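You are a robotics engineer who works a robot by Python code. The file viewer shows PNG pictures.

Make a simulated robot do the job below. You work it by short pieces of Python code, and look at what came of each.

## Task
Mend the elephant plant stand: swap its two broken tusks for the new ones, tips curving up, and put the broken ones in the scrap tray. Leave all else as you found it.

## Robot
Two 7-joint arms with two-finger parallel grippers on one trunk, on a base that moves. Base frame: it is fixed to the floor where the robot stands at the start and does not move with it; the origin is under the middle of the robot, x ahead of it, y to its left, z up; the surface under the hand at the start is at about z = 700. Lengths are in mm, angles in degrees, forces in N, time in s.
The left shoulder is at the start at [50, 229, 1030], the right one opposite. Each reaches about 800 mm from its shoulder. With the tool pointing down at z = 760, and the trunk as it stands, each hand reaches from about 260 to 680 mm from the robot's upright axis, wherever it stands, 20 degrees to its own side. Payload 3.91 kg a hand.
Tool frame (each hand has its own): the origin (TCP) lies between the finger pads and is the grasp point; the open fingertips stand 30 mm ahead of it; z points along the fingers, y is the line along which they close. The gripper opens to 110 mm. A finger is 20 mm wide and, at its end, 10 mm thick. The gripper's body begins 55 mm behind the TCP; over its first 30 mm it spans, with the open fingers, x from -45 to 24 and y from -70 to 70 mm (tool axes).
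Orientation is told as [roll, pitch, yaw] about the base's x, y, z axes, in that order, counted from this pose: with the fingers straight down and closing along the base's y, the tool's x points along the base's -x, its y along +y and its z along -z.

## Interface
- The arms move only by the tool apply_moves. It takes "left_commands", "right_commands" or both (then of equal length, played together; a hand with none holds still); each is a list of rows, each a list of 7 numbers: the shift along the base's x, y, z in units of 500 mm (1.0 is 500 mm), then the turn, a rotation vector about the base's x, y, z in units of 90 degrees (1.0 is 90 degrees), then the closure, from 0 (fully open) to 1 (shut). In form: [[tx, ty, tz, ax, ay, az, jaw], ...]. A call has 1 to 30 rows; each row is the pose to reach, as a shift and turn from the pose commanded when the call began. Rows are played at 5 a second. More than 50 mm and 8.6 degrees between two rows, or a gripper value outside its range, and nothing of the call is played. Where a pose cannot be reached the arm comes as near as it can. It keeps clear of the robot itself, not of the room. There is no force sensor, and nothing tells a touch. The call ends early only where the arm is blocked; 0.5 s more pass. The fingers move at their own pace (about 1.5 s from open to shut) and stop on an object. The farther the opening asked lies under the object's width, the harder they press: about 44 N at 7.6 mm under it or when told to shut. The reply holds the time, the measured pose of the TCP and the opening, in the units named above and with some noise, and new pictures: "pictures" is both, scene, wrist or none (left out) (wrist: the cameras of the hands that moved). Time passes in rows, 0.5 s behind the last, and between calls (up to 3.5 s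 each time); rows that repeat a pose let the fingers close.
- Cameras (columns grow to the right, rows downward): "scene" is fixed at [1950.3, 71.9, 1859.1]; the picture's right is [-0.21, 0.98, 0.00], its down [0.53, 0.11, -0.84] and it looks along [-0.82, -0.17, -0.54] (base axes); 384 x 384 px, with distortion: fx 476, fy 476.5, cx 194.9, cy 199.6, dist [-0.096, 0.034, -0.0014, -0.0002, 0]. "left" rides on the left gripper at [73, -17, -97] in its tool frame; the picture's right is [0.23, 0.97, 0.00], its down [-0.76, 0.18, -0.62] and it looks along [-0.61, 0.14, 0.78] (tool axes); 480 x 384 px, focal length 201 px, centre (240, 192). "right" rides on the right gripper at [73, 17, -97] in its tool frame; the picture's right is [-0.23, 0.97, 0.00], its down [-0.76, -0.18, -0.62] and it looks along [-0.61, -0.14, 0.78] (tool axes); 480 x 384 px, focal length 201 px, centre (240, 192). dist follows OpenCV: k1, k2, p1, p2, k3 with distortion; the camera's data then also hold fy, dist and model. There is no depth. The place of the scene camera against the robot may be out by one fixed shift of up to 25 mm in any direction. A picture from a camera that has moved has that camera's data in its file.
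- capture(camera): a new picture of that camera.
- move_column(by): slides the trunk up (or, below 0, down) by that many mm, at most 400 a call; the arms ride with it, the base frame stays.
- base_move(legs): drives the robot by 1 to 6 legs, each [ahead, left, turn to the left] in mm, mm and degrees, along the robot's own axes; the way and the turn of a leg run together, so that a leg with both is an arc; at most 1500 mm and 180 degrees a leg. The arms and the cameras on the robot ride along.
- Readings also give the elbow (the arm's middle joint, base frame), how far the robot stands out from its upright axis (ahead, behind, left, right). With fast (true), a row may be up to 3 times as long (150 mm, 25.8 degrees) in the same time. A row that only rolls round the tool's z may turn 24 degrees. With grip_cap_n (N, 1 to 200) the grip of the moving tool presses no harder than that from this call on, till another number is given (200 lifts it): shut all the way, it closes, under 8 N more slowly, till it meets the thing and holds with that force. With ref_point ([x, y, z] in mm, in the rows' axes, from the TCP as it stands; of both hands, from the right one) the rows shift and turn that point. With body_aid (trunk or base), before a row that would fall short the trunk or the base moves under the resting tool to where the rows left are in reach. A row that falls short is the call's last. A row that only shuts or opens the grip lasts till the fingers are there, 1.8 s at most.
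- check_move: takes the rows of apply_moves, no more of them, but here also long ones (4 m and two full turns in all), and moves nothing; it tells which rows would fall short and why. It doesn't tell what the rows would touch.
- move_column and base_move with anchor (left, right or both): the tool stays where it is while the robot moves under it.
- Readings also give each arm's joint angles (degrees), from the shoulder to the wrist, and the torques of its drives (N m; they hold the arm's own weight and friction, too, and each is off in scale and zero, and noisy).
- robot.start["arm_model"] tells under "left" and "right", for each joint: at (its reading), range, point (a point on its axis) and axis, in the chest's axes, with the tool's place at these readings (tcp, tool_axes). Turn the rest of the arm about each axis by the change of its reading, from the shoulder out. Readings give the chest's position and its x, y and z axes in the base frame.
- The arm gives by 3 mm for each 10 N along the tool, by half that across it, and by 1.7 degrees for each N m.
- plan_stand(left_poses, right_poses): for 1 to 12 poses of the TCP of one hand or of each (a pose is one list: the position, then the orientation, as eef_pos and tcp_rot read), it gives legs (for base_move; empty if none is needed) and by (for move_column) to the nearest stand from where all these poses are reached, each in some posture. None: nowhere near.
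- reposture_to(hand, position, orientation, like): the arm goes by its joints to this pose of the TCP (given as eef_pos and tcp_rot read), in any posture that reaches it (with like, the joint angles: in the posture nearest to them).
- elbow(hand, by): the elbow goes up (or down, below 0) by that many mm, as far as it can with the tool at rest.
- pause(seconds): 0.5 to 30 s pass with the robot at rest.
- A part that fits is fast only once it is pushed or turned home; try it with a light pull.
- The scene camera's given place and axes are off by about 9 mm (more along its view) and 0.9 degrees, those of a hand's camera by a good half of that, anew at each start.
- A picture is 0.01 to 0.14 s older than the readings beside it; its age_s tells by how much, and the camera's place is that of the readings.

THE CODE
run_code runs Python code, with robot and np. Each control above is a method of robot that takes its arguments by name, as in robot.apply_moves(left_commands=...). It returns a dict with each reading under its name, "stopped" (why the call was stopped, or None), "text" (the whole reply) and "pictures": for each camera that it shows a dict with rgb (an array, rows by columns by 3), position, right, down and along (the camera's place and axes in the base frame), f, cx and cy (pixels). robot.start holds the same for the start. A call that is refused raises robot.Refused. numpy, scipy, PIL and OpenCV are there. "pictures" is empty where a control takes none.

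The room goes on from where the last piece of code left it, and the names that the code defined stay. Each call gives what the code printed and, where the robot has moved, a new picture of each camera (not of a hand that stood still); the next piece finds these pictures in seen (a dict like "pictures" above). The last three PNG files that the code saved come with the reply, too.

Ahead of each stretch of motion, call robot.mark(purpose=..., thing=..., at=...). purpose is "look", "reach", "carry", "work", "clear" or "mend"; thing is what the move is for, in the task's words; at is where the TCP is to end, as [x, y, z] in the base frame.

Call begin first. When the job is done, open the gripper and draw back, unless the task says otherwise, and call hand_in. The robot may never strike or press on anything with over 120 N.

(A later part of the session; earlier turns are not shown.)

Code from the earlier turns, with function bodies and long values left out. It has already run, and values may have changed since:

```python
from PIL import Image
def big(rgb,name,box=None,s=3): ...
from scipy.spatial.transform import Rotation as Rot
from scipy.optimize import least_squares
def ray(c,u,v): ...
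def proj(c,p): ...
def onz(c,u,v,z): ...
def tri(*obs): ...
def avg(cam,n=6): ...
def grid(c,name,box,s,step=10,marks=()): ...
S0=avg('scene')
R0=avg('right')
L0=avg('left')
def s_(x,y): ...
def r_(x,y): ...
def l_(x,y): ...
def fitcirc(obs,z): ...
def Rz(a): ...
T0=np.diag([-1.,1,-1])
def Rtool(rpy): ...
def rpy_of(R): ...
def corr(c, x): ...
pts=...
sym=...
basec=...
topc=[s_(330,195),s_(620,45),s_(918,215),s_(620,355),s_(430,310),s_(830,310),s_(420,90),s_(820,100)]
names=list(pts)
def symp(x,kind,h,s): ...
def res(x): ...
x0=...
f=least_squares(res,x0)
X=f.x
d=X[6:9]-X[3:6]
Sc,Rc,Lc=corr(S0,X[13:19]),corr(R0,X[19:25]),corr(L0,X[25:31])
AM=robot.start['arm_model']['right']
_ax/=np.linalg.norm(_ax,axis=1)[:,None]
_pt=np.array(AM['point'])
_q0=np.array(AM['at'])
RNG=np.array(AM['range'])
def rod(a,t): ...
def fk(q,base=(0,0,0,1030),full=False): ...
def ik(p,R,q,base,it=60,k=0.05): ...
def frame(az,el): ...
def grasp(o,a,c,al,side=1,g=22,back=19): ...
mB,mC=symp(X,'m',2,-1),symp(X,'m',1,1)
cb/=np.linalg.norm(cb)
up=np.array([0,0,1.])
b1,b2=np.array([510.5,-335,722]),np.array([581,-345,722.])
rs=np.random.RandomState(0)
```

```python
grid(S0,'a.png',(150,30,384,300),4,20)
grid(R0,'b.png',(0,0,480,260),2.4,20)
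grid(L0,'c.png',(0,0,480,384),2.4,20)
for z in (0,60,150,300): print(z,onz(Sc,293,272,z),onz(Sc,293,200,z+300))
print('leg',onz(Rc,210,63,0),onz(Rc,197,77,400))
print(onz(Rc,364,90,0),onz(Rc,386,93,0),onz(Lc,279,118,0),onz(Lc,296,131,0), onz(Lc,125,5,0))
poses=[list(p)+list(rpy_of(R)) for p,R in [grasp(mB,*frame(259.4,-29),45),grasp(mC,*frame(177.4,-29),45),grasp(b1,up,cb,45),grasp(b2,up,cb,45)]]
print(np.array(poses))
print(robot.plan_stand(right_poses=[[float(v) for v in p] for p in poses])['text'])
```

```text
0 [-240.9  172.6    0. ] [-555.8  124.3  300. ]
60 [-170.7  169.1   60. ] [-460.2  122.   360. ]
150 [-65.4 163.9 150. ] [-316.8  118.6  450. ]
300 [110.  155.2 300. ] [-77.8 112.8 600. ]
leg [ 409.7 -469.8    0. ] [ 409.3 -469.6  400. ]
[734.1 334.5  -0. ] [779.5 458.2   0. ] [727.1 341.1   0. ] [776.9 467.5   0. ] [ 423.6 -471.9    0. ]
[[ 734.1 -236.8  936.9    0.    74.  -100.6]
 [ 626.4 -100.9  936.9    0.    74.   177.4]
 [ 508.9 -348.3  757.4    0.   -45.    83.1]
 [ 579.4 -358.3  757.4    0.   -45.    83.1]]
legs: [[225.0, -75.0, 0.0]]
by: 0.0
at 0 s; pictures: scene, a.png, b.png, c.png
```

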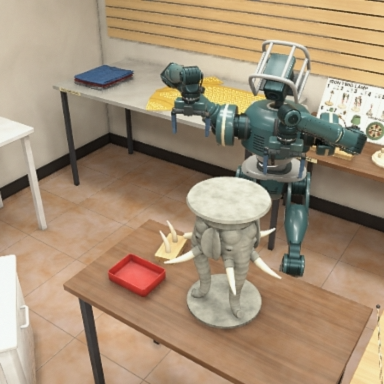

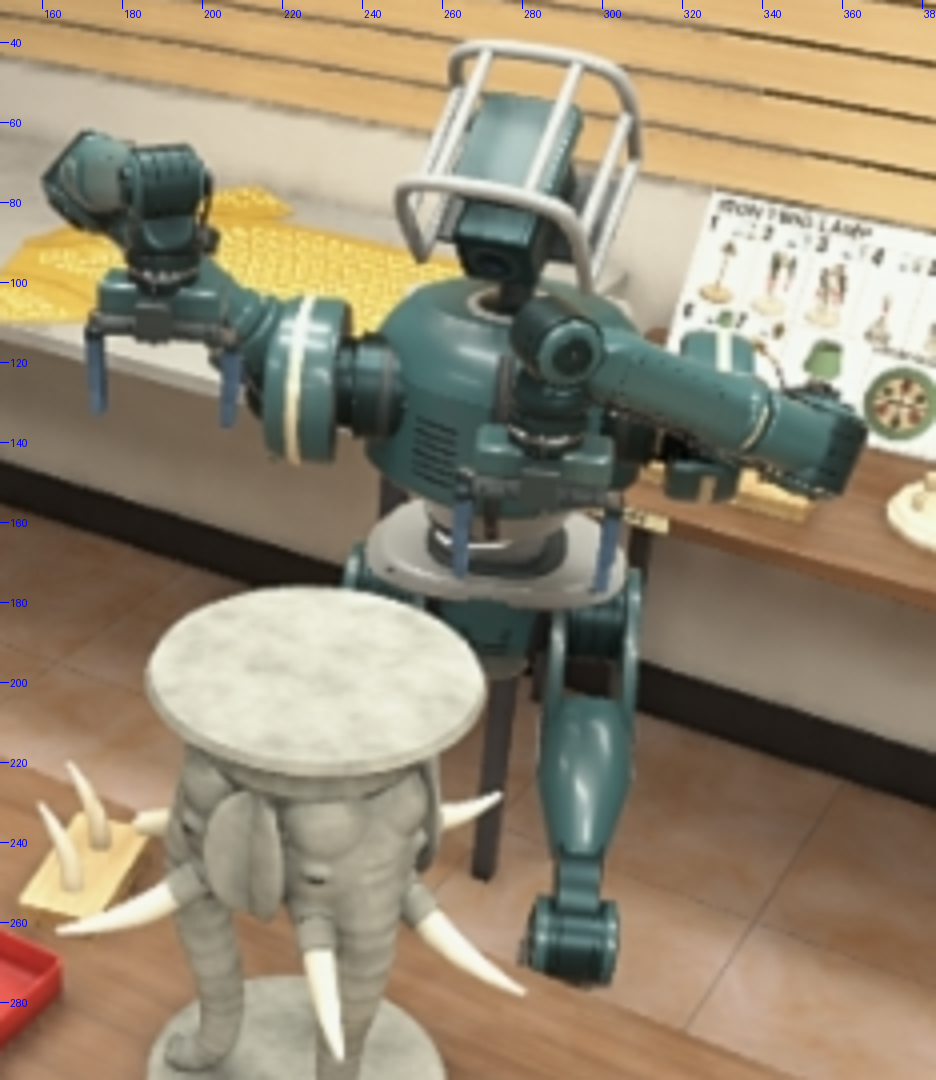

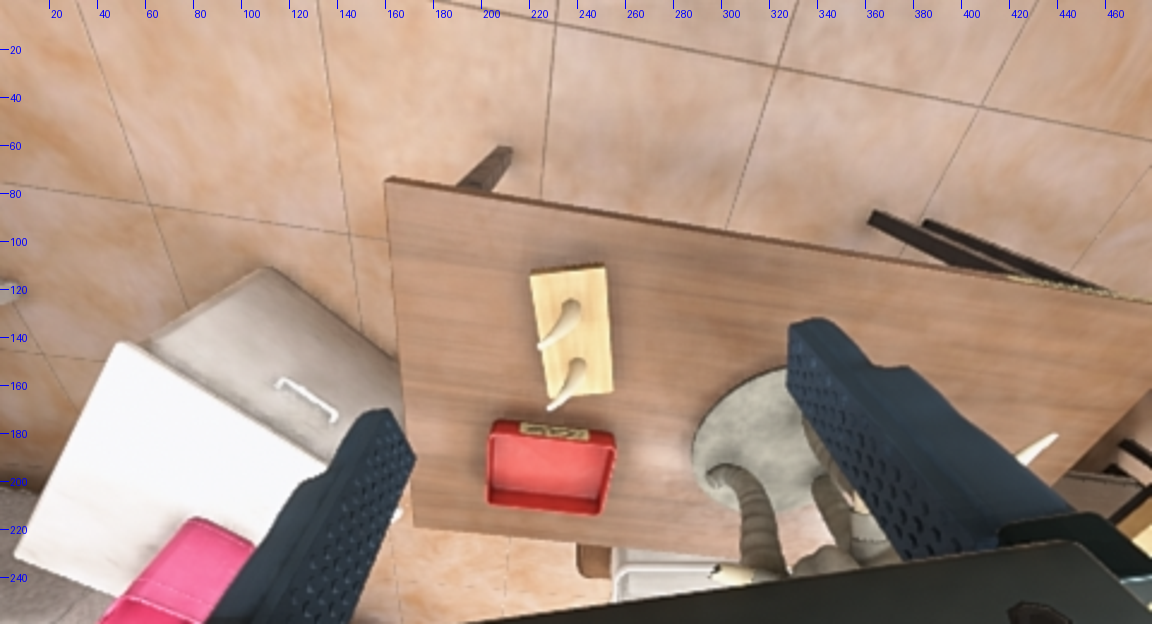

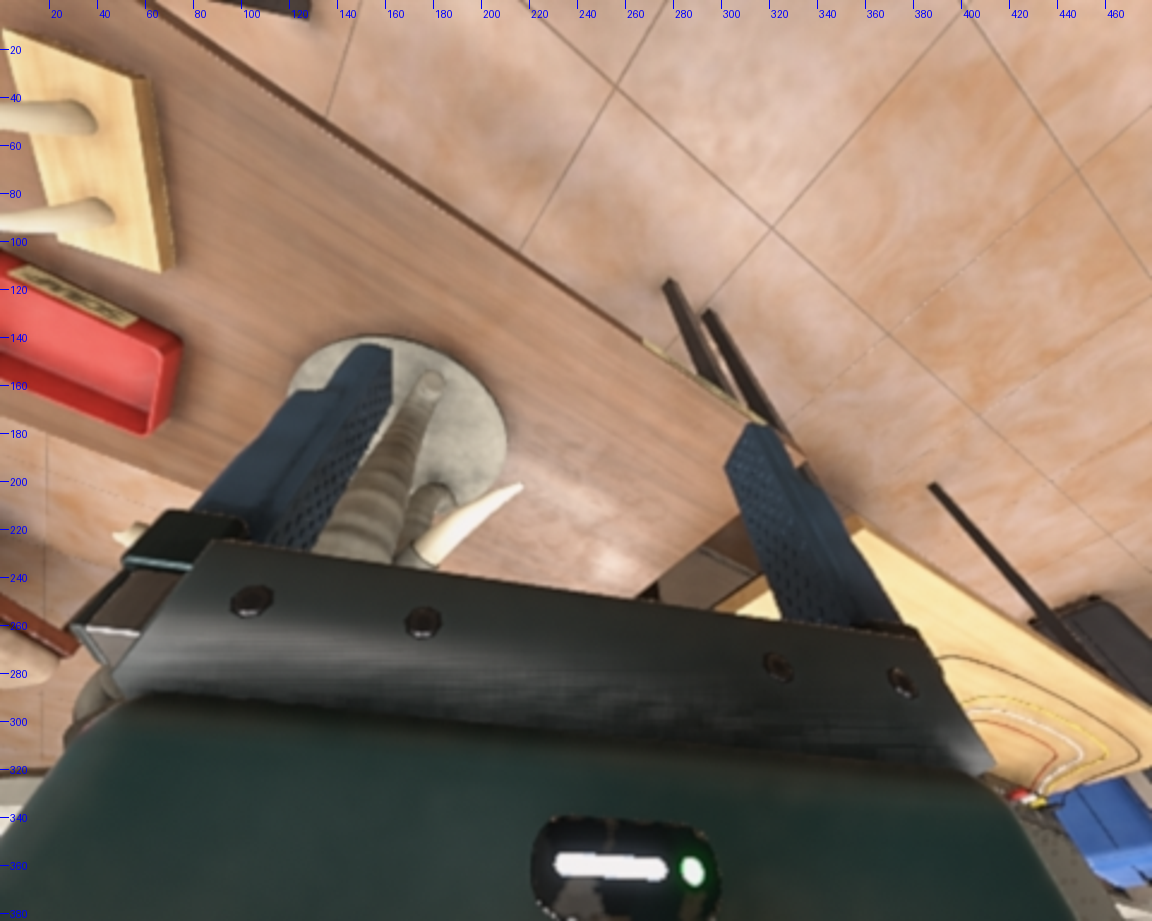

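```python
from scipy.interpolate import PchipInterpolator
def rotabout(R,axis,deg): return Rot.from_rotvec(np.radians(deg)*np.asarray(axis)/np.linalg.norm(axis)).as_matrix()@R
def ori(az,e,roll):
    # tool z points to azimuth az, e below horizontal; roll 0 = camera on top, about tool z
    z,x=frame(az,-e); R=np.array([x,np.cross(z,x),z]).T
    return rotabout(R,z,roll)
def aer(R,near=0):
    z=R[:,2];az=np.degrees(np.arctan2(z[1],z[0]));e=-np.degrees(np.arcsin(z[2]));R0_=ori(az,e,0)
    r=np.degrees(np.arctan2(R[:,0]@R0_[:,1],R[:,0]@R0_[:,0])); r+=360*np.round((near-r)/360)
    return [az,e,r]
def path(W,vmax=40,wmax=8.0):
    # W rows: x,y,z,az,e,roll,(jaw); smooth curve, evenly timed
    W=np.array(W,float)
    seg=[max(np.linalg.norm(b[:3]-a[:3])/vmax,np.linalg.norm(b[3:6]-a[3:6])/wmax,1e-3) for a,b in zip(W,W[1:])]
    t=np.r_[0,np.cumsum(seg)];F=PchipInterpolator(t,W) if len(W)>2 else (lambda s:W[0]+np.outer(np.atleast_1d(s)/t[-1],W[1]-W[0]))
    ts=np.linspace(0,t[-1],300);D=F(ts);Rs=Rot.from_matrix([ori(*d[3:6]) for d in D])
    ds=np.maximum(np.linalg.norm(np.diff(D[:,:3],axis=0),axis=1)/vmax,np.degrees((Rs[1:]*Rs[:-1].inv()).magnitude())/wmax)
    s=np.r_[0,np.cumsum(ds+1e-9)];n=max(1,int(np.ceil(s[-1]-1e-3)))
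    return F(np.interp(np.linspace(0,s[-1],n+1)[1:],s,ts))
def W_(p,R,near=0): return np.r_[p,aer(R,near)]
aB,cB=frame(259.4,-29);aC,cC=frame(177.4,-29)
gB=W_(*grasp(mB,aB,cB,45));gC=W_(*grasp(mC,aC,cC,45));g1=W_(*grasp(b1,up,cb,45),180);g2=W_(*grasp(b2,up,cb,45),180)
print(gB,gC,g1,g2)
def off(w,d): w=np.array(w,float);w[:3]+=d;return w
tr=np.array([715,-415,760,45,55,0])
def sim(base,verbose=False):
    q=np.array(robot.start['right_joint angles']);p,R=fk(q,base)
    st=np.r_[p,79,89.99,0]; st[5]=aer(rotabout(R,np.cross(up,frame(79,0)[0]),-.01))[2]
    legs=[('toB',[st,off(gB,70*aB),gB]),('tray',[gB,off(gB,60*aB),tr]),('b2',[tr,np.r_[660,-440,860,65,50,80],off(g2,[0,-50,60]),g2]),('B',[g2,off(g2,[0,0,70]),np.r_[660,-380,900,80,30,70],off(gB,70*aB),gB]),
     ('C',[gB,off(gB,90*aB),np.r_[600,-260,930,45,16,0],off(gC,70*aC),gC]),('tray',[gC,off(gC,60*aC),np.r_[600,-300,900,20,40,0],tr]),('b1',[tr,np.r_[620,-440,860,65,50,80],off(g1,[0,-50,60]),g1]),('C',[g1,off(g1,[0,0,70]),np.r_[540,-230,900,45,30,80],off(gC,70*aC),gC,off(gC,90*aC)])]
    for n,W in legs:
        qs=[];es=[]
        for w in path(W):
            q,e,el=ik(w[:3],ori(*w[3:6]),q,base,it=6);qs.append(q);es.append(e)
        qs=np.array(qs);mg=np.minimum(qs-RNG[:,0],RNG[:,1]-qs).min(0)
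        print(' ',n,len(qs),'err %.1f'%max(es),'jump %.0f'%np.abs(np.diff(qs,axis=0)).max(),'margin',mg.round(0),'end',q.round(0))
for base in [(60,-100,20,1030),(20,-150,25,1030),(90,-70,15,1030),(70,-150,25,1030)]:
    print(base);sim(base)
```

```text
[ 734.1 -236.8  936.9   79.4   16.     0. ] [ 626.4 -100.9  936.9   -2.6   16.    -0. ] [ 508.9 -348.3  757.4   83.1   45.   180. ] [ 579.4 -358.3  757.4   83.1   45.   180. ]
(60, -100, 20, 1030)
  toB 26 err 283.7 jump 103 margin [ 0. 20. 39. 42. 97.  3.  0.] end [ -62.  123.   33.   67.   23.   59. -107.]
  tray 9 err 0.0 jump 8 margin [  1.  22. 117.  60. 138.  48.  56.] end [-53. 125.  -3.  76.  16.  29. -91.]
  b2 22 err 0.0 jump 8 margin [ 17.  18. 114.  50. 140.  55.  89.] end [-41. 122. -16.  94.  21.  45.  48.]
  B 27 err 0.0 jump 10 margin [  2.  19. 118.  46. 136.  46.  60.] end [ -60.  125.   28.   67.   28.   60. -110.]
  C 15 err 0.0 jump 37 margin [  2.  24.  49.   2. 134.   3.  48.] end [  82.   41.  -89.  122.    9. -103.  -86.]
  tray 13 err 51.3 jump 21 margin [89. 49. 55.  4. 52.  6.  0.] end [  65.   79.  -81.   77.  112.  -44. -172.]
  b1 22 err 42.8 jump 7 margin [102.  38.  51.  34.  24.  53.   0.] end [ 65. 100. -96. 110. 138. -43. -88.]
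  C 27 err 18.7 jump 19 margin [89. 39. 52.  0. 29.  0. 78.] end [  75.   36.  -95.  131.    1. -115.  -79.]
(20, -150, 25, 1030)
  toB 26 err 281.6 jump 103 margin [ 0. 20. 40. 41. 95.  4.  0.] end [ -65.  126.   32.   61.   28.   59. -107.]
  tray 9 err 7.5 jump 8 margin [  0.  19. 118.  56. 133.  49.  56.] end [-56. 128.  -4.  73.  23.  28. -90.]
  b2 22 err 0.0 jump 9 margin [ 15.  17. 115.  52. 137.  58.  89.] end [-43. 122. -14.  92.  25.  43.  50.]
  B 27 err 2.6 jump 10 margin [  0.  19. 118.  47. 133.  49.  60.] end [ -63.  127.   28.   61.   31.   59. -109.]
  C 15 err 7.3 jump 34 margin [  0.  22.  72.   8. 131.   6.  56.] end [  67.   37.  -70.  112.   -1. -101.  -99.]
  tray 13 err 43.5 jump 18 margin [106.  53.  74.  11.  61.   8.   0.] end [  48.   76.  -58.   74.  103.  -48. -172.]
  b1 22 err 35.7 jump 7 margin [100.  39.  63.  35.  20.  60.   0.] end [ 53.  98. -84. 109. 139. -38. -83.]
  C 27 err 0.0 jump 16 margin [94. 42. 60.  4. 28.  1. 82.] end [  71.   35.  -87.  122.   -1. -114.  -85.]
(90, -70, 15, 1030)
  toB 26 err 314.5 jump 103 margin [ 0. 19. 36. 42. 98.  3.  0.] end [ -62.  124.   34.   70.   22.   60. -108.]
  tray 9 err 0.5 jump 8 margin [  0.  20. 116.  61. 139.  46.  55.] end [-55. 127.  -1.  77.  16.  30. -93.]
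  b2 22 err 0.0 jump 8 margin [ 16.  18. 118.  50. 143.  54.  86.] end [-43. 123. -14.  94.  18.  46.  47.]
  B 27 err 0.0 jump 9 margin [  1.  19. 117.  45. 137.  44.  59.] end [ -60.  126.   29.   70.   27.   61. -111.]
  C 15 err 10.7 jump 33 margin [  1.  22.  51.   0. 133.   2.  48.] end [  79.   40.  -87.  126.    7. -104.  -88.]
  tray 13 err 53.8 jump 22 margin [91. 50. 56.  1. 53.  5.  0.] end [  63.   78.  -78.   78.  111.  -46. -172.]
  b1 22 err 45.0 jump 7 margin [110.  40.  59.  34.  21.  51.   0.] end [ 57.  99. -88. 110. 139. -45. -91.]
  C 27 err 46.7 jump 21 margin [92. 40. 54.  0. 27.  0. 70.] end [  72.   34.  -93.  136.   -3. -115.  -83.]
(70, -150, 25, 1030)
  toB 26 err 215.9 jump 103 margin [ 0. 20. 40. 37. 96.  4.  0.] end [ -56.  115.   33.   79.   17.   49. -105.]
  tray 9 err 0.0 jump 7 margin [ 10.  28. 118.  56. 146.  59.  59.] end [-41. 119.  -8.  88.   2.  20. -79.]
  b2 22 err 0.0 jump 8 margin [ 31.  16. 105.  40. 137.  62.  99.] end [-32. 120. -25. 104.  24.  37.  45.]
  B 27 err 0.0 jump 7 margin [ 42.  17. 113.  36. 115.  53.  95.] end [ 44.  64. -30.  79. -49.  58. -65.]
  C 15 err 12.9 jump 41 margin [ 70.  43.  34.   0. 119.   0.  40.] end [  91.   37. -100.  120.   16. -108.  -76.]
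  tray 13 err 38.3 jump 19 margin [76. 46. 44.  1. 57.  0.  0.] end [  78.   87.  -98.   88.  107.  -38. -172.]
  b1 22 err 31.9 jump 8 margin [78. 30. 35. 25. 34. 54.  0.] end [  81.  106. -112.  119.  127.  -38.  -77.]
  C 27 err 46.7 jump 16 margin [80. 34. 42.  0. 39.  0. 95.] end [  87.   29. -105.  128.   15. -115.  -65.]
at 0 s; pictures: none, as the robot has not moved
```

```python
def rows_from(D,p0,R0,jaw=0.0):
    rows=[]
    for w in D:
        rv=np.degrees(Rot.from_matrix(ori(*w[3:6])@R0.T).as_rotvec())/90
        rows.append([float(v) for v in np.r_[(w[:3]-p0)/500,rv,np.clip(w[6],0,1) if len(w)>6 else jaw]])
    return rows
p0=np.array(robot.start['right_eef_pos']);Rs0=Rtool(robot.start['right_tcp_rot'])
print(ori(0,90,180).round(2))
def sim2(legs,base,q,k=0.05):
    for n,W in legs:
        qs=[];es=[];els=[]
        for w in path(W):
            q,e,el=ik(w[:3],ori(*w[3:6]),q,base,it=6,k=k);qs.append(q);es.append(e);els.append(el)
        qs=np.array(qs);mg=np.minimum(qs-RNG[:,0],RNG[:,1]-qs).min(0)
        print(' ',n,len(qs),'err %.1f'%max(es),'jump %.0f'%np.abs(np.diff(qs,axis=0)).max(),'margin',mg.round(0),'end',q.round(0),el.round(0))
    return q
st=np.r_[p0,0,90,-180]
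print([ (r, np.degrees(Rot.from_matrix(ori(0,90,r)@Rs0.T).magnitude())) for r in (-180,0)])
trn=np.array([690,-410,765,0,40,0])
for mid in ([450,-240,1050,0,55,-80],[450,-240,1050,30,50,-50],[450,-240,1050,-20,50,-100]):
    W=[st,np.array(mid,float),off(gC,70*aC),gC]
    legs=[('toC',W),('tray',[gC,off(gC,60*aC),np.r_[600,-300,900,0,30,0],trn]),('b1',[trn,np.r_[580,-440,860,45,50,80],off(g1,[0,-50,60]),g1]),('C',[g1,off(g1,[0,0,70]),np.r_[540,-230,900,45,30,80],off(gC,70*aC),gC,off(gC,90*aC)])]
    sim2(legs,(0,0,0,1030),robot.start['right_joint angles'])
    D=np.vstack([path(W,100,24)]+[path(w,100,24) for n,w in legs[1:3]])
    print(len(D))
    try: print(robot.check_move(right_commands=rows_from(D,p0,Rs0)[:30])['text'])
    except Exception as e: print(e)
```

```text
[[-1. -0.  0.]
 [-0.  1.  0.]
 [-0. -0. -1.]]
[(-180, np.float64(7.844919484939425e-15)), (0, np.float64(180.0))]
  toC 27 err 100.5 jump 16 margin [ 0.  0. 91. 13.  1. 13. 30.] end [ -66.  147.   56.  103. -158.   67.  114.] [ 300. -384. 1129.]
  tray 12 err 131.7 jump 9 margin [ 0.  0. 93. 29.  2. 42. 52.] end [ -66.  141.   28.   65. -133.    4.   87.] [ 283. -416. 1114.]
  b1 19 err 141.4 jump 13 margin [  0.   0. 110.  61.  27.  30.   0.] end [ -66.  147.  -26.   76. -116.  -71.  172.] [ 290. -405. 1117.]
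  C 27 err 141.6 jump 24 margin [ 0.  0. 91. 23.  0. 34.  0.] end [ -66.  147.   52.  118. -164.   81.  124.] [ 300. -385. 1128.]
22
right hand would fall short: row 9, 10, 11, 13, 15, 16, 19, 20, 21, 22 (row 9: joint 1, 2 at its end (1 is at the shoulder); short by 44.0 mm and 206.0 degrees; another posture of the arm reaches the last pose; with body_aid the robot looks for a place from which the rows are in reach)
  toC 26 err 100.5 jump 29 margin [ 0.  0. 91. 12.  1. 13. 30.] end [ -66.  147.   56.  103. -158.   67.  114.] [ 300. -384. 1129.]
  tray 12 err 131.7 jump 9 margin [ 0.  0. 93. 29.  2. 42. 52.] end [ -66.  141.   28.   65. -133.    4.   87.] [ 283. -416. 1114.]
  b1 19 err 141.4 jump 13 margin [  0.   0. 110.  61.  27.  30.   0.] end [ -66.  147.  -26.   76. -116.  -71.  172.] [ 290. -405. 1117.]
  C 27 err 141.6 jump 24 margin [ 0.  0. 91. 23.  0. 34.  0.] end [ -66.  147.   52.  118. -164.   81.  124.] [ 300. -385. 1128.]
21
right hand would fall short: row 8, 9, 10, 12, 14, 15, 18, 19, 20, 21 (row 8: joint 1, 2 at its end (1 is at the shoulder); short by 21.0 mm and 6.0 degrees; another posture of the arm reaches the last pose; with body_aid the robot looks for a place from which the rows are in reach)
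  toC 28 err 100.5 jump 13 margin [ 0.  0. 91. 14.  1. 14. 30.] end [ -66.  147.   56.  103. -158.   67.  114.] [ 300. -384. 1129.]
  tray 12 err 131.7 jump 9 margin [ 0.  0. 93. 29.  2. 42. 52.] end [ -66.  141.   28.   65. -133.    4.   87.] [ 283. -416. 1114.]
  b1 19 err 141.4 jump 13 margin [  0.   0. 110.  61.  27.  30.   0.] end [ -66.  147.  -26.   76. -116.  -71.  172.] [ 290. -405. 1117.]
  C 27 err 141.6 jump 24 margin [ 0.  0. 91. 23.  0. 34.  0.] end [ -66.  147.   52.  118. -164.   81.  124.] [ 300. -385. 1128.]
22
right hand would fall short: row 9, 10, 11, 13, 15, 16, 19, 20, 21, 22 (row 9: joint 1, 2 at its end (1 is at the shoulder); short by 38.0 mm and 202.0 degrees; another posture of the arm reaches the last pose; with body_aid the robot looks for a place from which the rows are in reach)
at 0 s; pictures: scene
```

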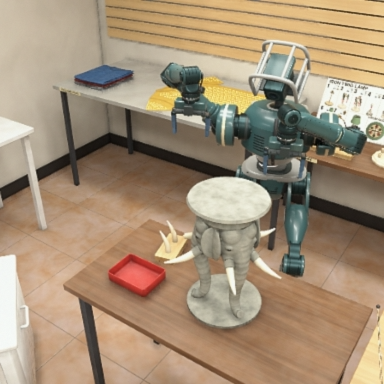

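```python
B0=(0,0,0,1030)
qs0=np.array(robot.start['right_joint angles'])
pre=np.array([520,-150,985,8,22,0.])
for seed in ([63,33,-73,100,0,-80,-104],[80,50,-90,100,0,-80,-90],[40,20,-40,100,0,-80,-120]):
    qp,e,el=ik(pre[:3],ori(*pre[3:]),seed,B0,k=0.02);print('pre',qp,e,el)
    for s in np.linspace(0,1,7):
        p,R,J,A=fk(qs0+(qp-qs0)*s,B0,True);print('     ',p.round(0),R[:,2].round(2),J[3].round(0),J[5].round(0))
    legs=[('toC',[pre,off(gC,-40*ori(*gC[3:])[:,2]),gC]),('tray',[gC,off(gC,60*aC),np.r_[600,-300,900,0,30,0],trn]),('b1',[trn,np.r_[580,-440,860,45,50,80],off(g1,[0,-50,60]),g1]),('C',[g1,off(g1,[0,0,70]),np.r_[540,-230,900,45,30,80],off(gC,70*aC),gC,off(gC,90*aC)])]
    q=sim2(legs,B0,qp,k=0.02)
```

```text
pre [  73.2   49.1  -65.6  128.4   26.   -77.2 -113.1] 0.00018640599175624118 [ 259.9 -451.2  975.2]
      [ 383. -295. 1155.] [ 0. -0. -1.] [ 127. -427. 1257.] [ 383. -295. 1345.]
      [ 416. -315. 1152.] [ 0.4  0.5 -0.8] [  70. -484. 1206.] [ 346. -410. 1301.]
      [ 456. -340. 1171.] [ 0.7  0.7 -0.3] [  45. -523. 1131.] [ 328. -471. 1219.]
      [ 499. -367. 1169.] [0.8 0.5 0.2] [  60. -539. 1052.] [ 340. -465. 1134.]
      [ 544. -349. 1124.] [0.9 0.2 0.2] [ 111. -531.  991.] [ 366. -396. 1076.]
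      [ 563. -259. 1053.] [ 1.   0.1 -0. ] [ 185. -501.  963.] [ 375. -288. 1056.]
      [ 520. -150.  985.] [ 0.9  0.1 -0.4] [ 260. -451.  975.] [ 346. -175. 1056.]
  toC 4 err 0.0 jump 8 margin [ 98.  52.  73.  20. 149.  30.  64.] end [  72.   29.  -74.  101.    5.  -75. -104.] [ 318. -362.  946.]
  tray 12 err 0.0 jump 12 margin [ 98.  54.  65.  29. 101.  35.  17.] end [  70.   49.  -82.   61.   63.  -29. -155.] [ 255. -451.  958.]
  b1 19 err 0.0 jump 11 margin [96. 77. 66. 59. 37. 30.  4.] end [ 61.  61. -72.  68. 126. -73. -89.] [ 199. -491.  956.]
  C 27 err 0.0 jump 16 margin [99. 53. 68. 23. 38. 30. 55.] end [ 65.  33. -79. 117.  -3. -85. -98.] [ 297. -381.  918.]
pre [  89.1   51.9  -83.4  128.4   28.2  -72.3 -103.1] 0.00011161621504079009 [ 256.9 -460.7 1029.1]
      [ 383. -295. 1155.] [ 0. -0. -1.] [ 127. -427. 1257.] [ 383. -295. 1345.]
      [ 411. -324. 1153.] [ 0.4  0.5 -0.8] [  62. -483. 1208.] [ 339. -416. 1303.]
      [ 448. -350. 1167.] [ 0.7  0.7 -0.3] [  35. -522. 1133.] [ 320. -480. 1219.]
      [ 494. -368. 1162.] [0.8 0.5 0.2] [  53. -538. 1057.] [ 336. -470. 1133.]
      [ 543. -334. 1120.] [0.9 0.3 0.2] [ 111. -533. 1005.] [ 367. -394. 1078.]
      [ 561. -238. 1055.] [ 1.   0.2 -0. ] [ 187. -506.  994.] [ 376. -281. 1061.]
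      [ 520. -150.  985.] [ 0.9  0.1 -0.4] [ 257. -461. 1029.] [ 346. -175. 1056.]
  toC 4 err 0.0 jump 8 margin [ 83.  53.  58.  20. 145.  33.  75.] end [ 83.  30. -89. 101.  10. -74. -94.] [ 325. -369.  997.]
  tray 12 err 0.0 jump 12 margin [85. 55. 47. 29. 96. 36. 22.] end [  79.   49. -100.   61.   68.  -23. -150.] [ 263. -450.  985.]
  b1 19 err 0.0 jump 11 margin [87. 77. 48. 59. 31. 33.  3.] end [ 68.  62. -83.  68. 132. -70. -92.] [ 203. -493.  971.]
  C 27 err 0.0 jump 18 margin [94. 54. 63. 23. 33. 30. 54.] end [ 70.  33. -84. 117.  -1. -85. -94.] [ 303. -383.  938.]
pre [  52.7   38.   -41.7  128.4   20.3  -84.7 -130.7] 0.0012985301016168376 [ 259.8 -409.5  889.1]
      [ 383. -295. 1155.] [ 0. -0. -1.] [ 127. -427. 1257.] [ 383. -295. 1345.]
      [ 424. -307. 1150.] [ 0.4  0.5 -0.8] [  79. -489. 1197.] [ 352. -408. 1294.]
      [ 466. -333. 1173.] [ 0.7  0.7 -0.2] [  59. -528. 1115.] [ 337. -467. 1210.]
      [ 506. -371. 1173.] [0.8 0.5 0.3] [  72. -539. 1026.] [ 347. -462. 1122.]
      [ 547. -370. 1121.] [0.9 0.1 0.3] [ 119. -521.  950.] [ 368. -395. 1062.]
      [ 566. -284. 1044.] [1. 0. 0.] [ 187. -477.  902.] [ 376. -290. 1042.]
      [ 520. -150.  985.] [ 0.9  0.1 -0.4] [ 260. -409.  889.] [ 346. -175. 1056.]
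  toC 4 err 0.0 jump 9 margin [114.  45.  92.  20. 156.  29.  46.] end [  56.   22.  -55.  101.   -3.  -75. -120.] [ 300. -332.  878.]
  tray 12 err 0.0 jump 12 margin [113.  48.  89.  29. 109.  36.   8.] end [  57.   46.  -58.   61.   55.  -37. -164.] [ 247. -441.  917.]
  b1 19 err 0.0 jump 10 margin [109.  74.  91.  59.  47.  25.   3.] end [ 50.  58. -52.  68. 116. -79. -86.] [ 194. -484.  926.]
  C 27 err 0.0 jump 14 margin [107.  50.  78.  23.  47.  31.  57.] end [  56.   31.  -69.  117.   -7.  -84. -106.] [ 283. -371.  881.]
at 0 s; pictures: none, as the robot has not moved
```

```python
pre=np.array([535,-145,975,8,22,0.])
qp,e,el=ik(pre[:3],ori(*pre[3:]),[73,45,-68,122,20,-77,-110],B0,k=0.02);print(qp,e,el)
robot.mark(purpose='reach',thing='broken tusk facing the robot',at=[float(v) for v in gC[:3]])
r=robot.reposture_to(hand='right',position=[float(v) for v in pre[:3]],orientation=[float(v) for v in rpy_of(ori(*pre[3:]))],like=[float(v) for v in qp])
print(r['text'])
V={}
def shot(name,n=4,r=None):
    ims=[robot.capture(camera='right')['pictures']['right'] for i in range(n)]
    c=dict(ims[-1]); c['rgb']=np.mean([i['rgb'] for i in ims],0).round().astype(np.uint8)
    for k in ('position','right','down','along'): c[k]=np.mean([i[k] for i in ims],0)
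    c['sd']=np.std([i['position'] for i in ims],0)
    V[name]=c; return c
c=shot('c1');print(c['position'],c['sd'])
grid(c,'a.png',(100,20,380,250),4,10,[mC,mB,symp(X,'m',1,-1),symp(X,'t',1,-1)])
```

```text
[  75.3   48.1  -70.   125.2   24.6  -74.3 -111.2] 0.00012988429340840275 [ 265.4 -447.2  980.5]
time_s: 4.6
left_eef_pos: [477.8, 50.5, 1079.9]
left_tcp_rot: [-0.1, 0.1, 0.0]
left_grip_width: 110.1
left_joint angles: [110.0, 13.1, -73.9, 69.9, -77.4, 115.5, -117.6]
left_joint torques: [13.04, 0.84, 5.42, -0.73, -0.02, -0.07, 0.07]
left_elbow: [335.7, 277.0, 1136.4]
right_eef_pos: [534.8, -145.1, 974.8]
right_tcp_rot: [0.2, 67.9, -172.0]
right_grip_width: 110.0
right_joint angles: [79.8, 48.7, -74.5, 125.1, 25.7, -73.7, -108.6]
right_joint torques: [7.12, 0.33, 8.85, 0.09, -0.77, 0.32, 0.02]
right_elbow: [266.7, -449.7, 992.7]
trunk travel left (down, up): [-250.0, 253.0]
robot x, y, heading: [-0.3, -0.9, -0.1]
stands out: [575.0, 295.0, 351.0, 514.0]
chest position: [0.2, -0.2, 1026.3]
chest axes: [[1.0, 0.0, 0.0], [0.0, 1.0, -0.0001], [0.0, 0.0001, 1.0]]
[ 475.  -170.7 1079.7] [0. 0. 0.]
at 5 s; pictures: scene, right, a.png
```

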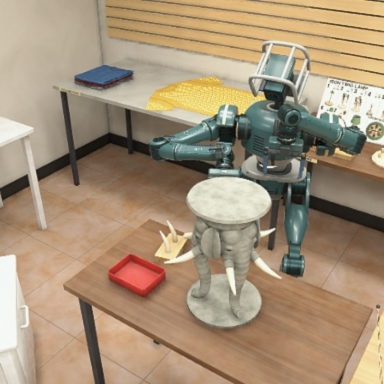

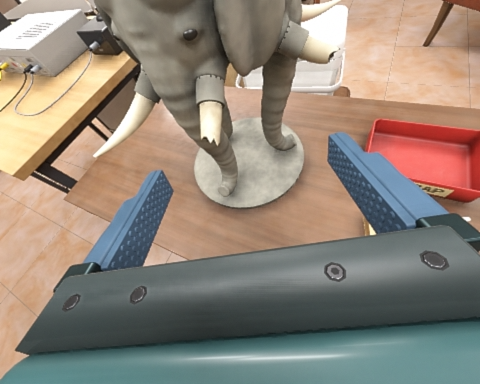

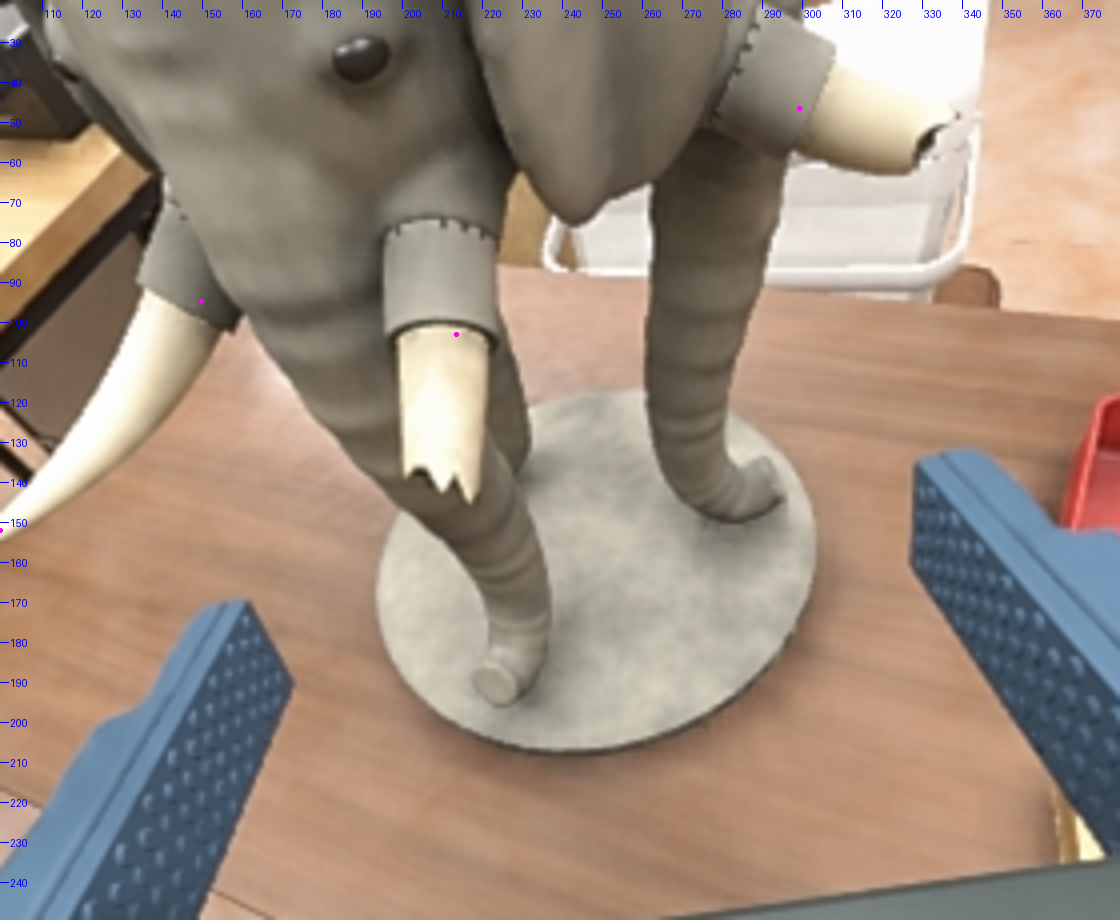

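```python
c=shot('c1',8)
cam_t={'position':np.array([73.,17,-97])}
Rt=Rtool(r['right_tcp_rot']);pt=np.array(r['right_eef_pos'])
np.set_printoptions(precision=3)
print(Rt.T@(c['position']-pt),Rt.T@c['right'],Rt.T@c['down'],Rt.T@c['along'])
print(Rs0.T@(R0['position']-p0),Rs0.T@R0['right'],Rs0.T@R0['down'],Rs0.T@R0['along'])
np.set_printoptions(precision=1)
def multi(c,name,boxes,s,step=5,marks=()):
    ims=[]
    for b in boxes:
        grid(c,'/tmp/t.png',b,s,step,marks);ims.append(Image.open('/tmp/t.png').copy())
    W=sum(i.width for i in ims);H=max(i.height for i in ims);o=Image.new('RGB',(W,H));x=0
    for i in ims:o.paste(i,(x,0));x+=i.width
    o.save(name)
multi(c,'a.png',[(120,160,180,220),(320,120,380,180)],10)
multi(c,'b.png',[(55,280,155,320),(315,240,455,290)],6,10)
multi(c,'c.png',[(180,65,240,155),(270,10,350,80)],10)
```

```text
[ 73.573  17.369 -97.574] [-0.228  0.974 -0.001] [-0.761 -0.179 -0.624] [-0.608 -0.142  0.782]
[ 72.4  18.5 -96.4] [-0.228  0.974  0.001] [-0.762 -0.177 -0.623] [-0.607 -0.143  0.782]
at 5 s; pictures: b.png, t.png, c.png
```

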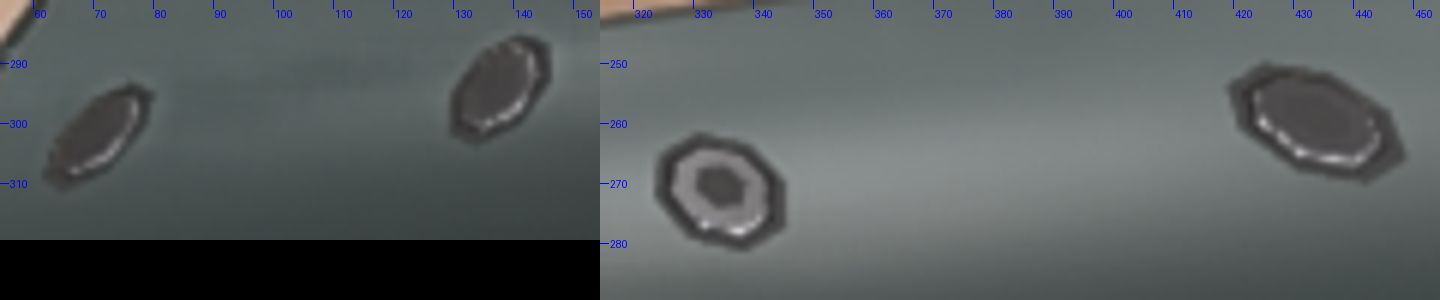

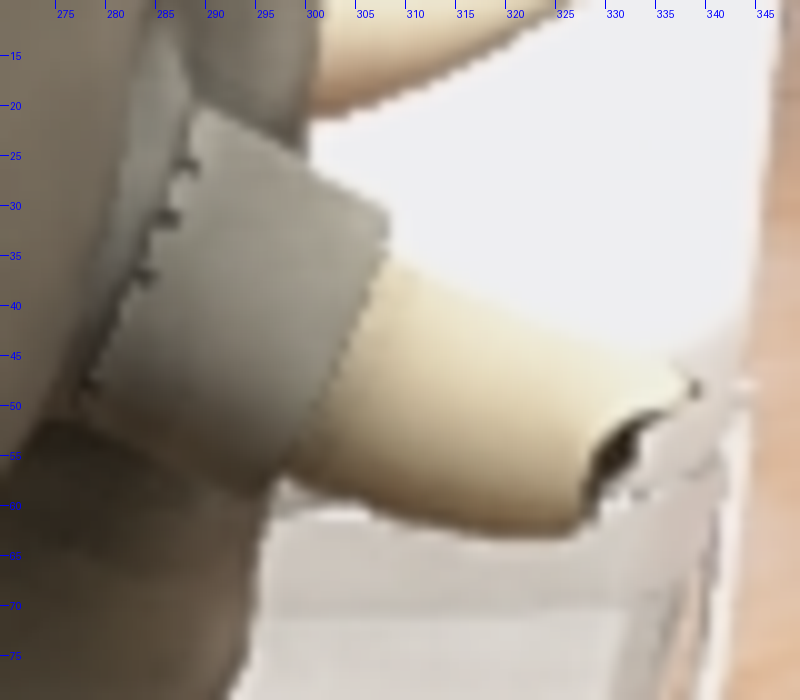

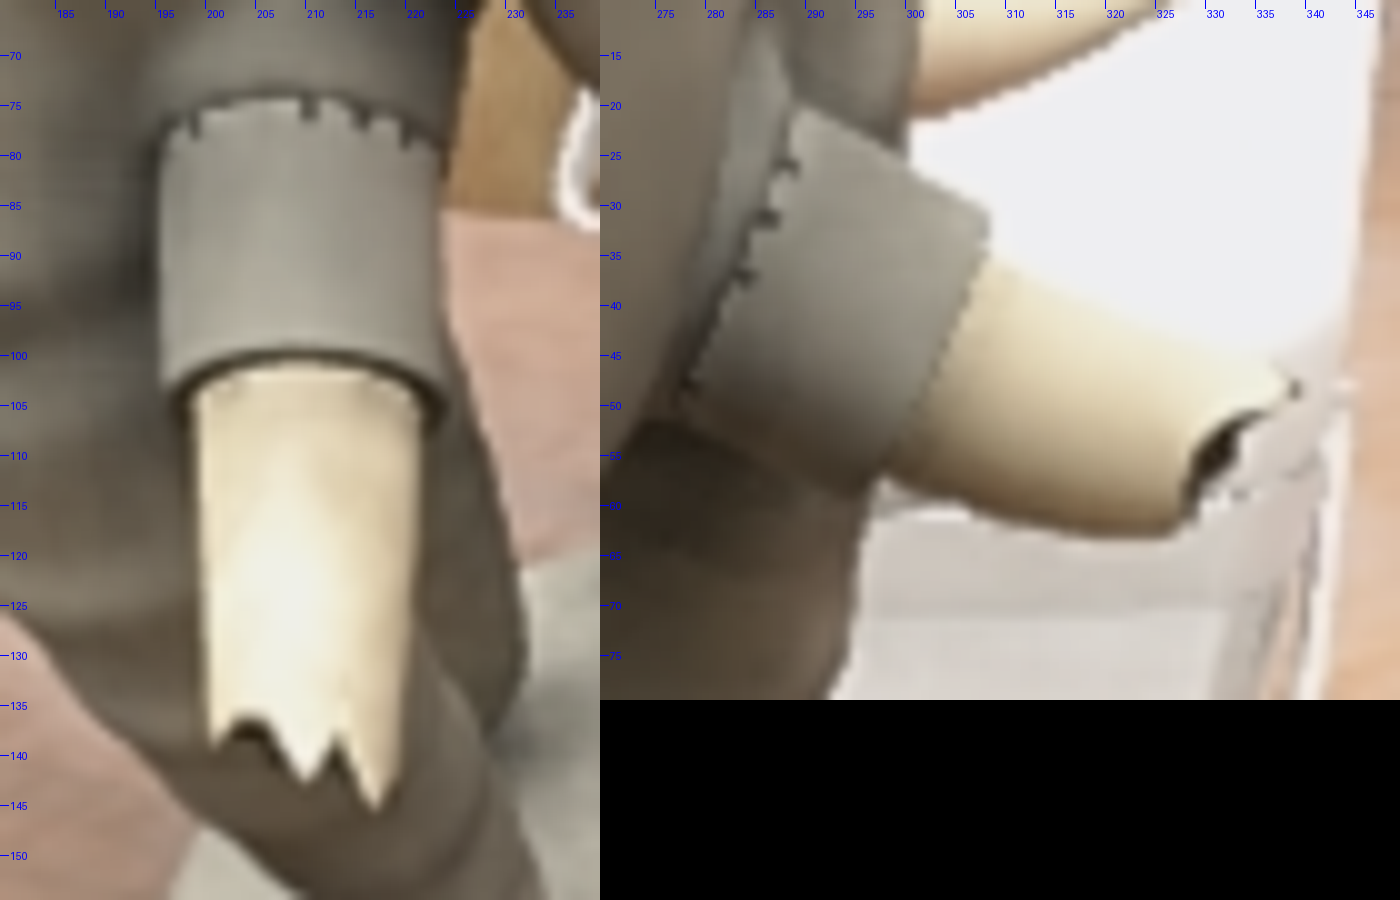

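```python
from PIL import ImageDraw
def gridim(c,box,s,step=10,marks=(),lines=(),cc=None,gain=1):
    im=Image.fromarray(np.clip(c['rgb']*float(gain),0,255).astype(np.uint8)).crop(box); im=im.resize((int(im.width*s),int(im.height*s)),Image.BICUBIC)
    d=ImageDraw.Draw(im);cc=cc or c
    for x in range((box[0]//step+1)*step,box[2],step):
        X_=(x-box[0]+.5)*s; d.line([(X_,0),(X_,8)],fill=(0,0,255)); d.text((X_+2,8),str(x),fill=(0,0,255))
    for y in range((box[1]//step+1)*step,box[3],step):
        Y=(y-box[1]+.5)*s; d.line([(0,Y),(8,Y)],fill=(0,0,255)); d.text((10,Y-5),str(y),fill=(0,0,255))
    for m in marks:
        u,v=proj(cc,m); X_=(u-box[0]+.5)*s;Y=(v-box[1]+.5)*s
        d.ellipse([X_-2,Y-2,X_+2,Y+2],fill=(255,0,255))
    for L in lines:
        uv=(proj(cc,L)-box[:2]+.5)*s; d.line([tuple(p) for p in uv],fill=(255,0,0),width=1)
    return im
def hcat(ims,name):
    W=sum(i.width for i in ims);H=max(i.height for i in ims);o=Image.new('RGB',(W,H));x=0
    for i in ims:o.paste(i,(x,0));x+=i.width
    o.save(name)
hcat([gridim(c,(120,160,180,220),10,5),gridim(c,(320,120,380,180),10,5)],'a.png')
gridim(c,(0,0,480,384),3,20).save('b.png')
```

```text
at 5 s; pictures: a.png, b.png
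```

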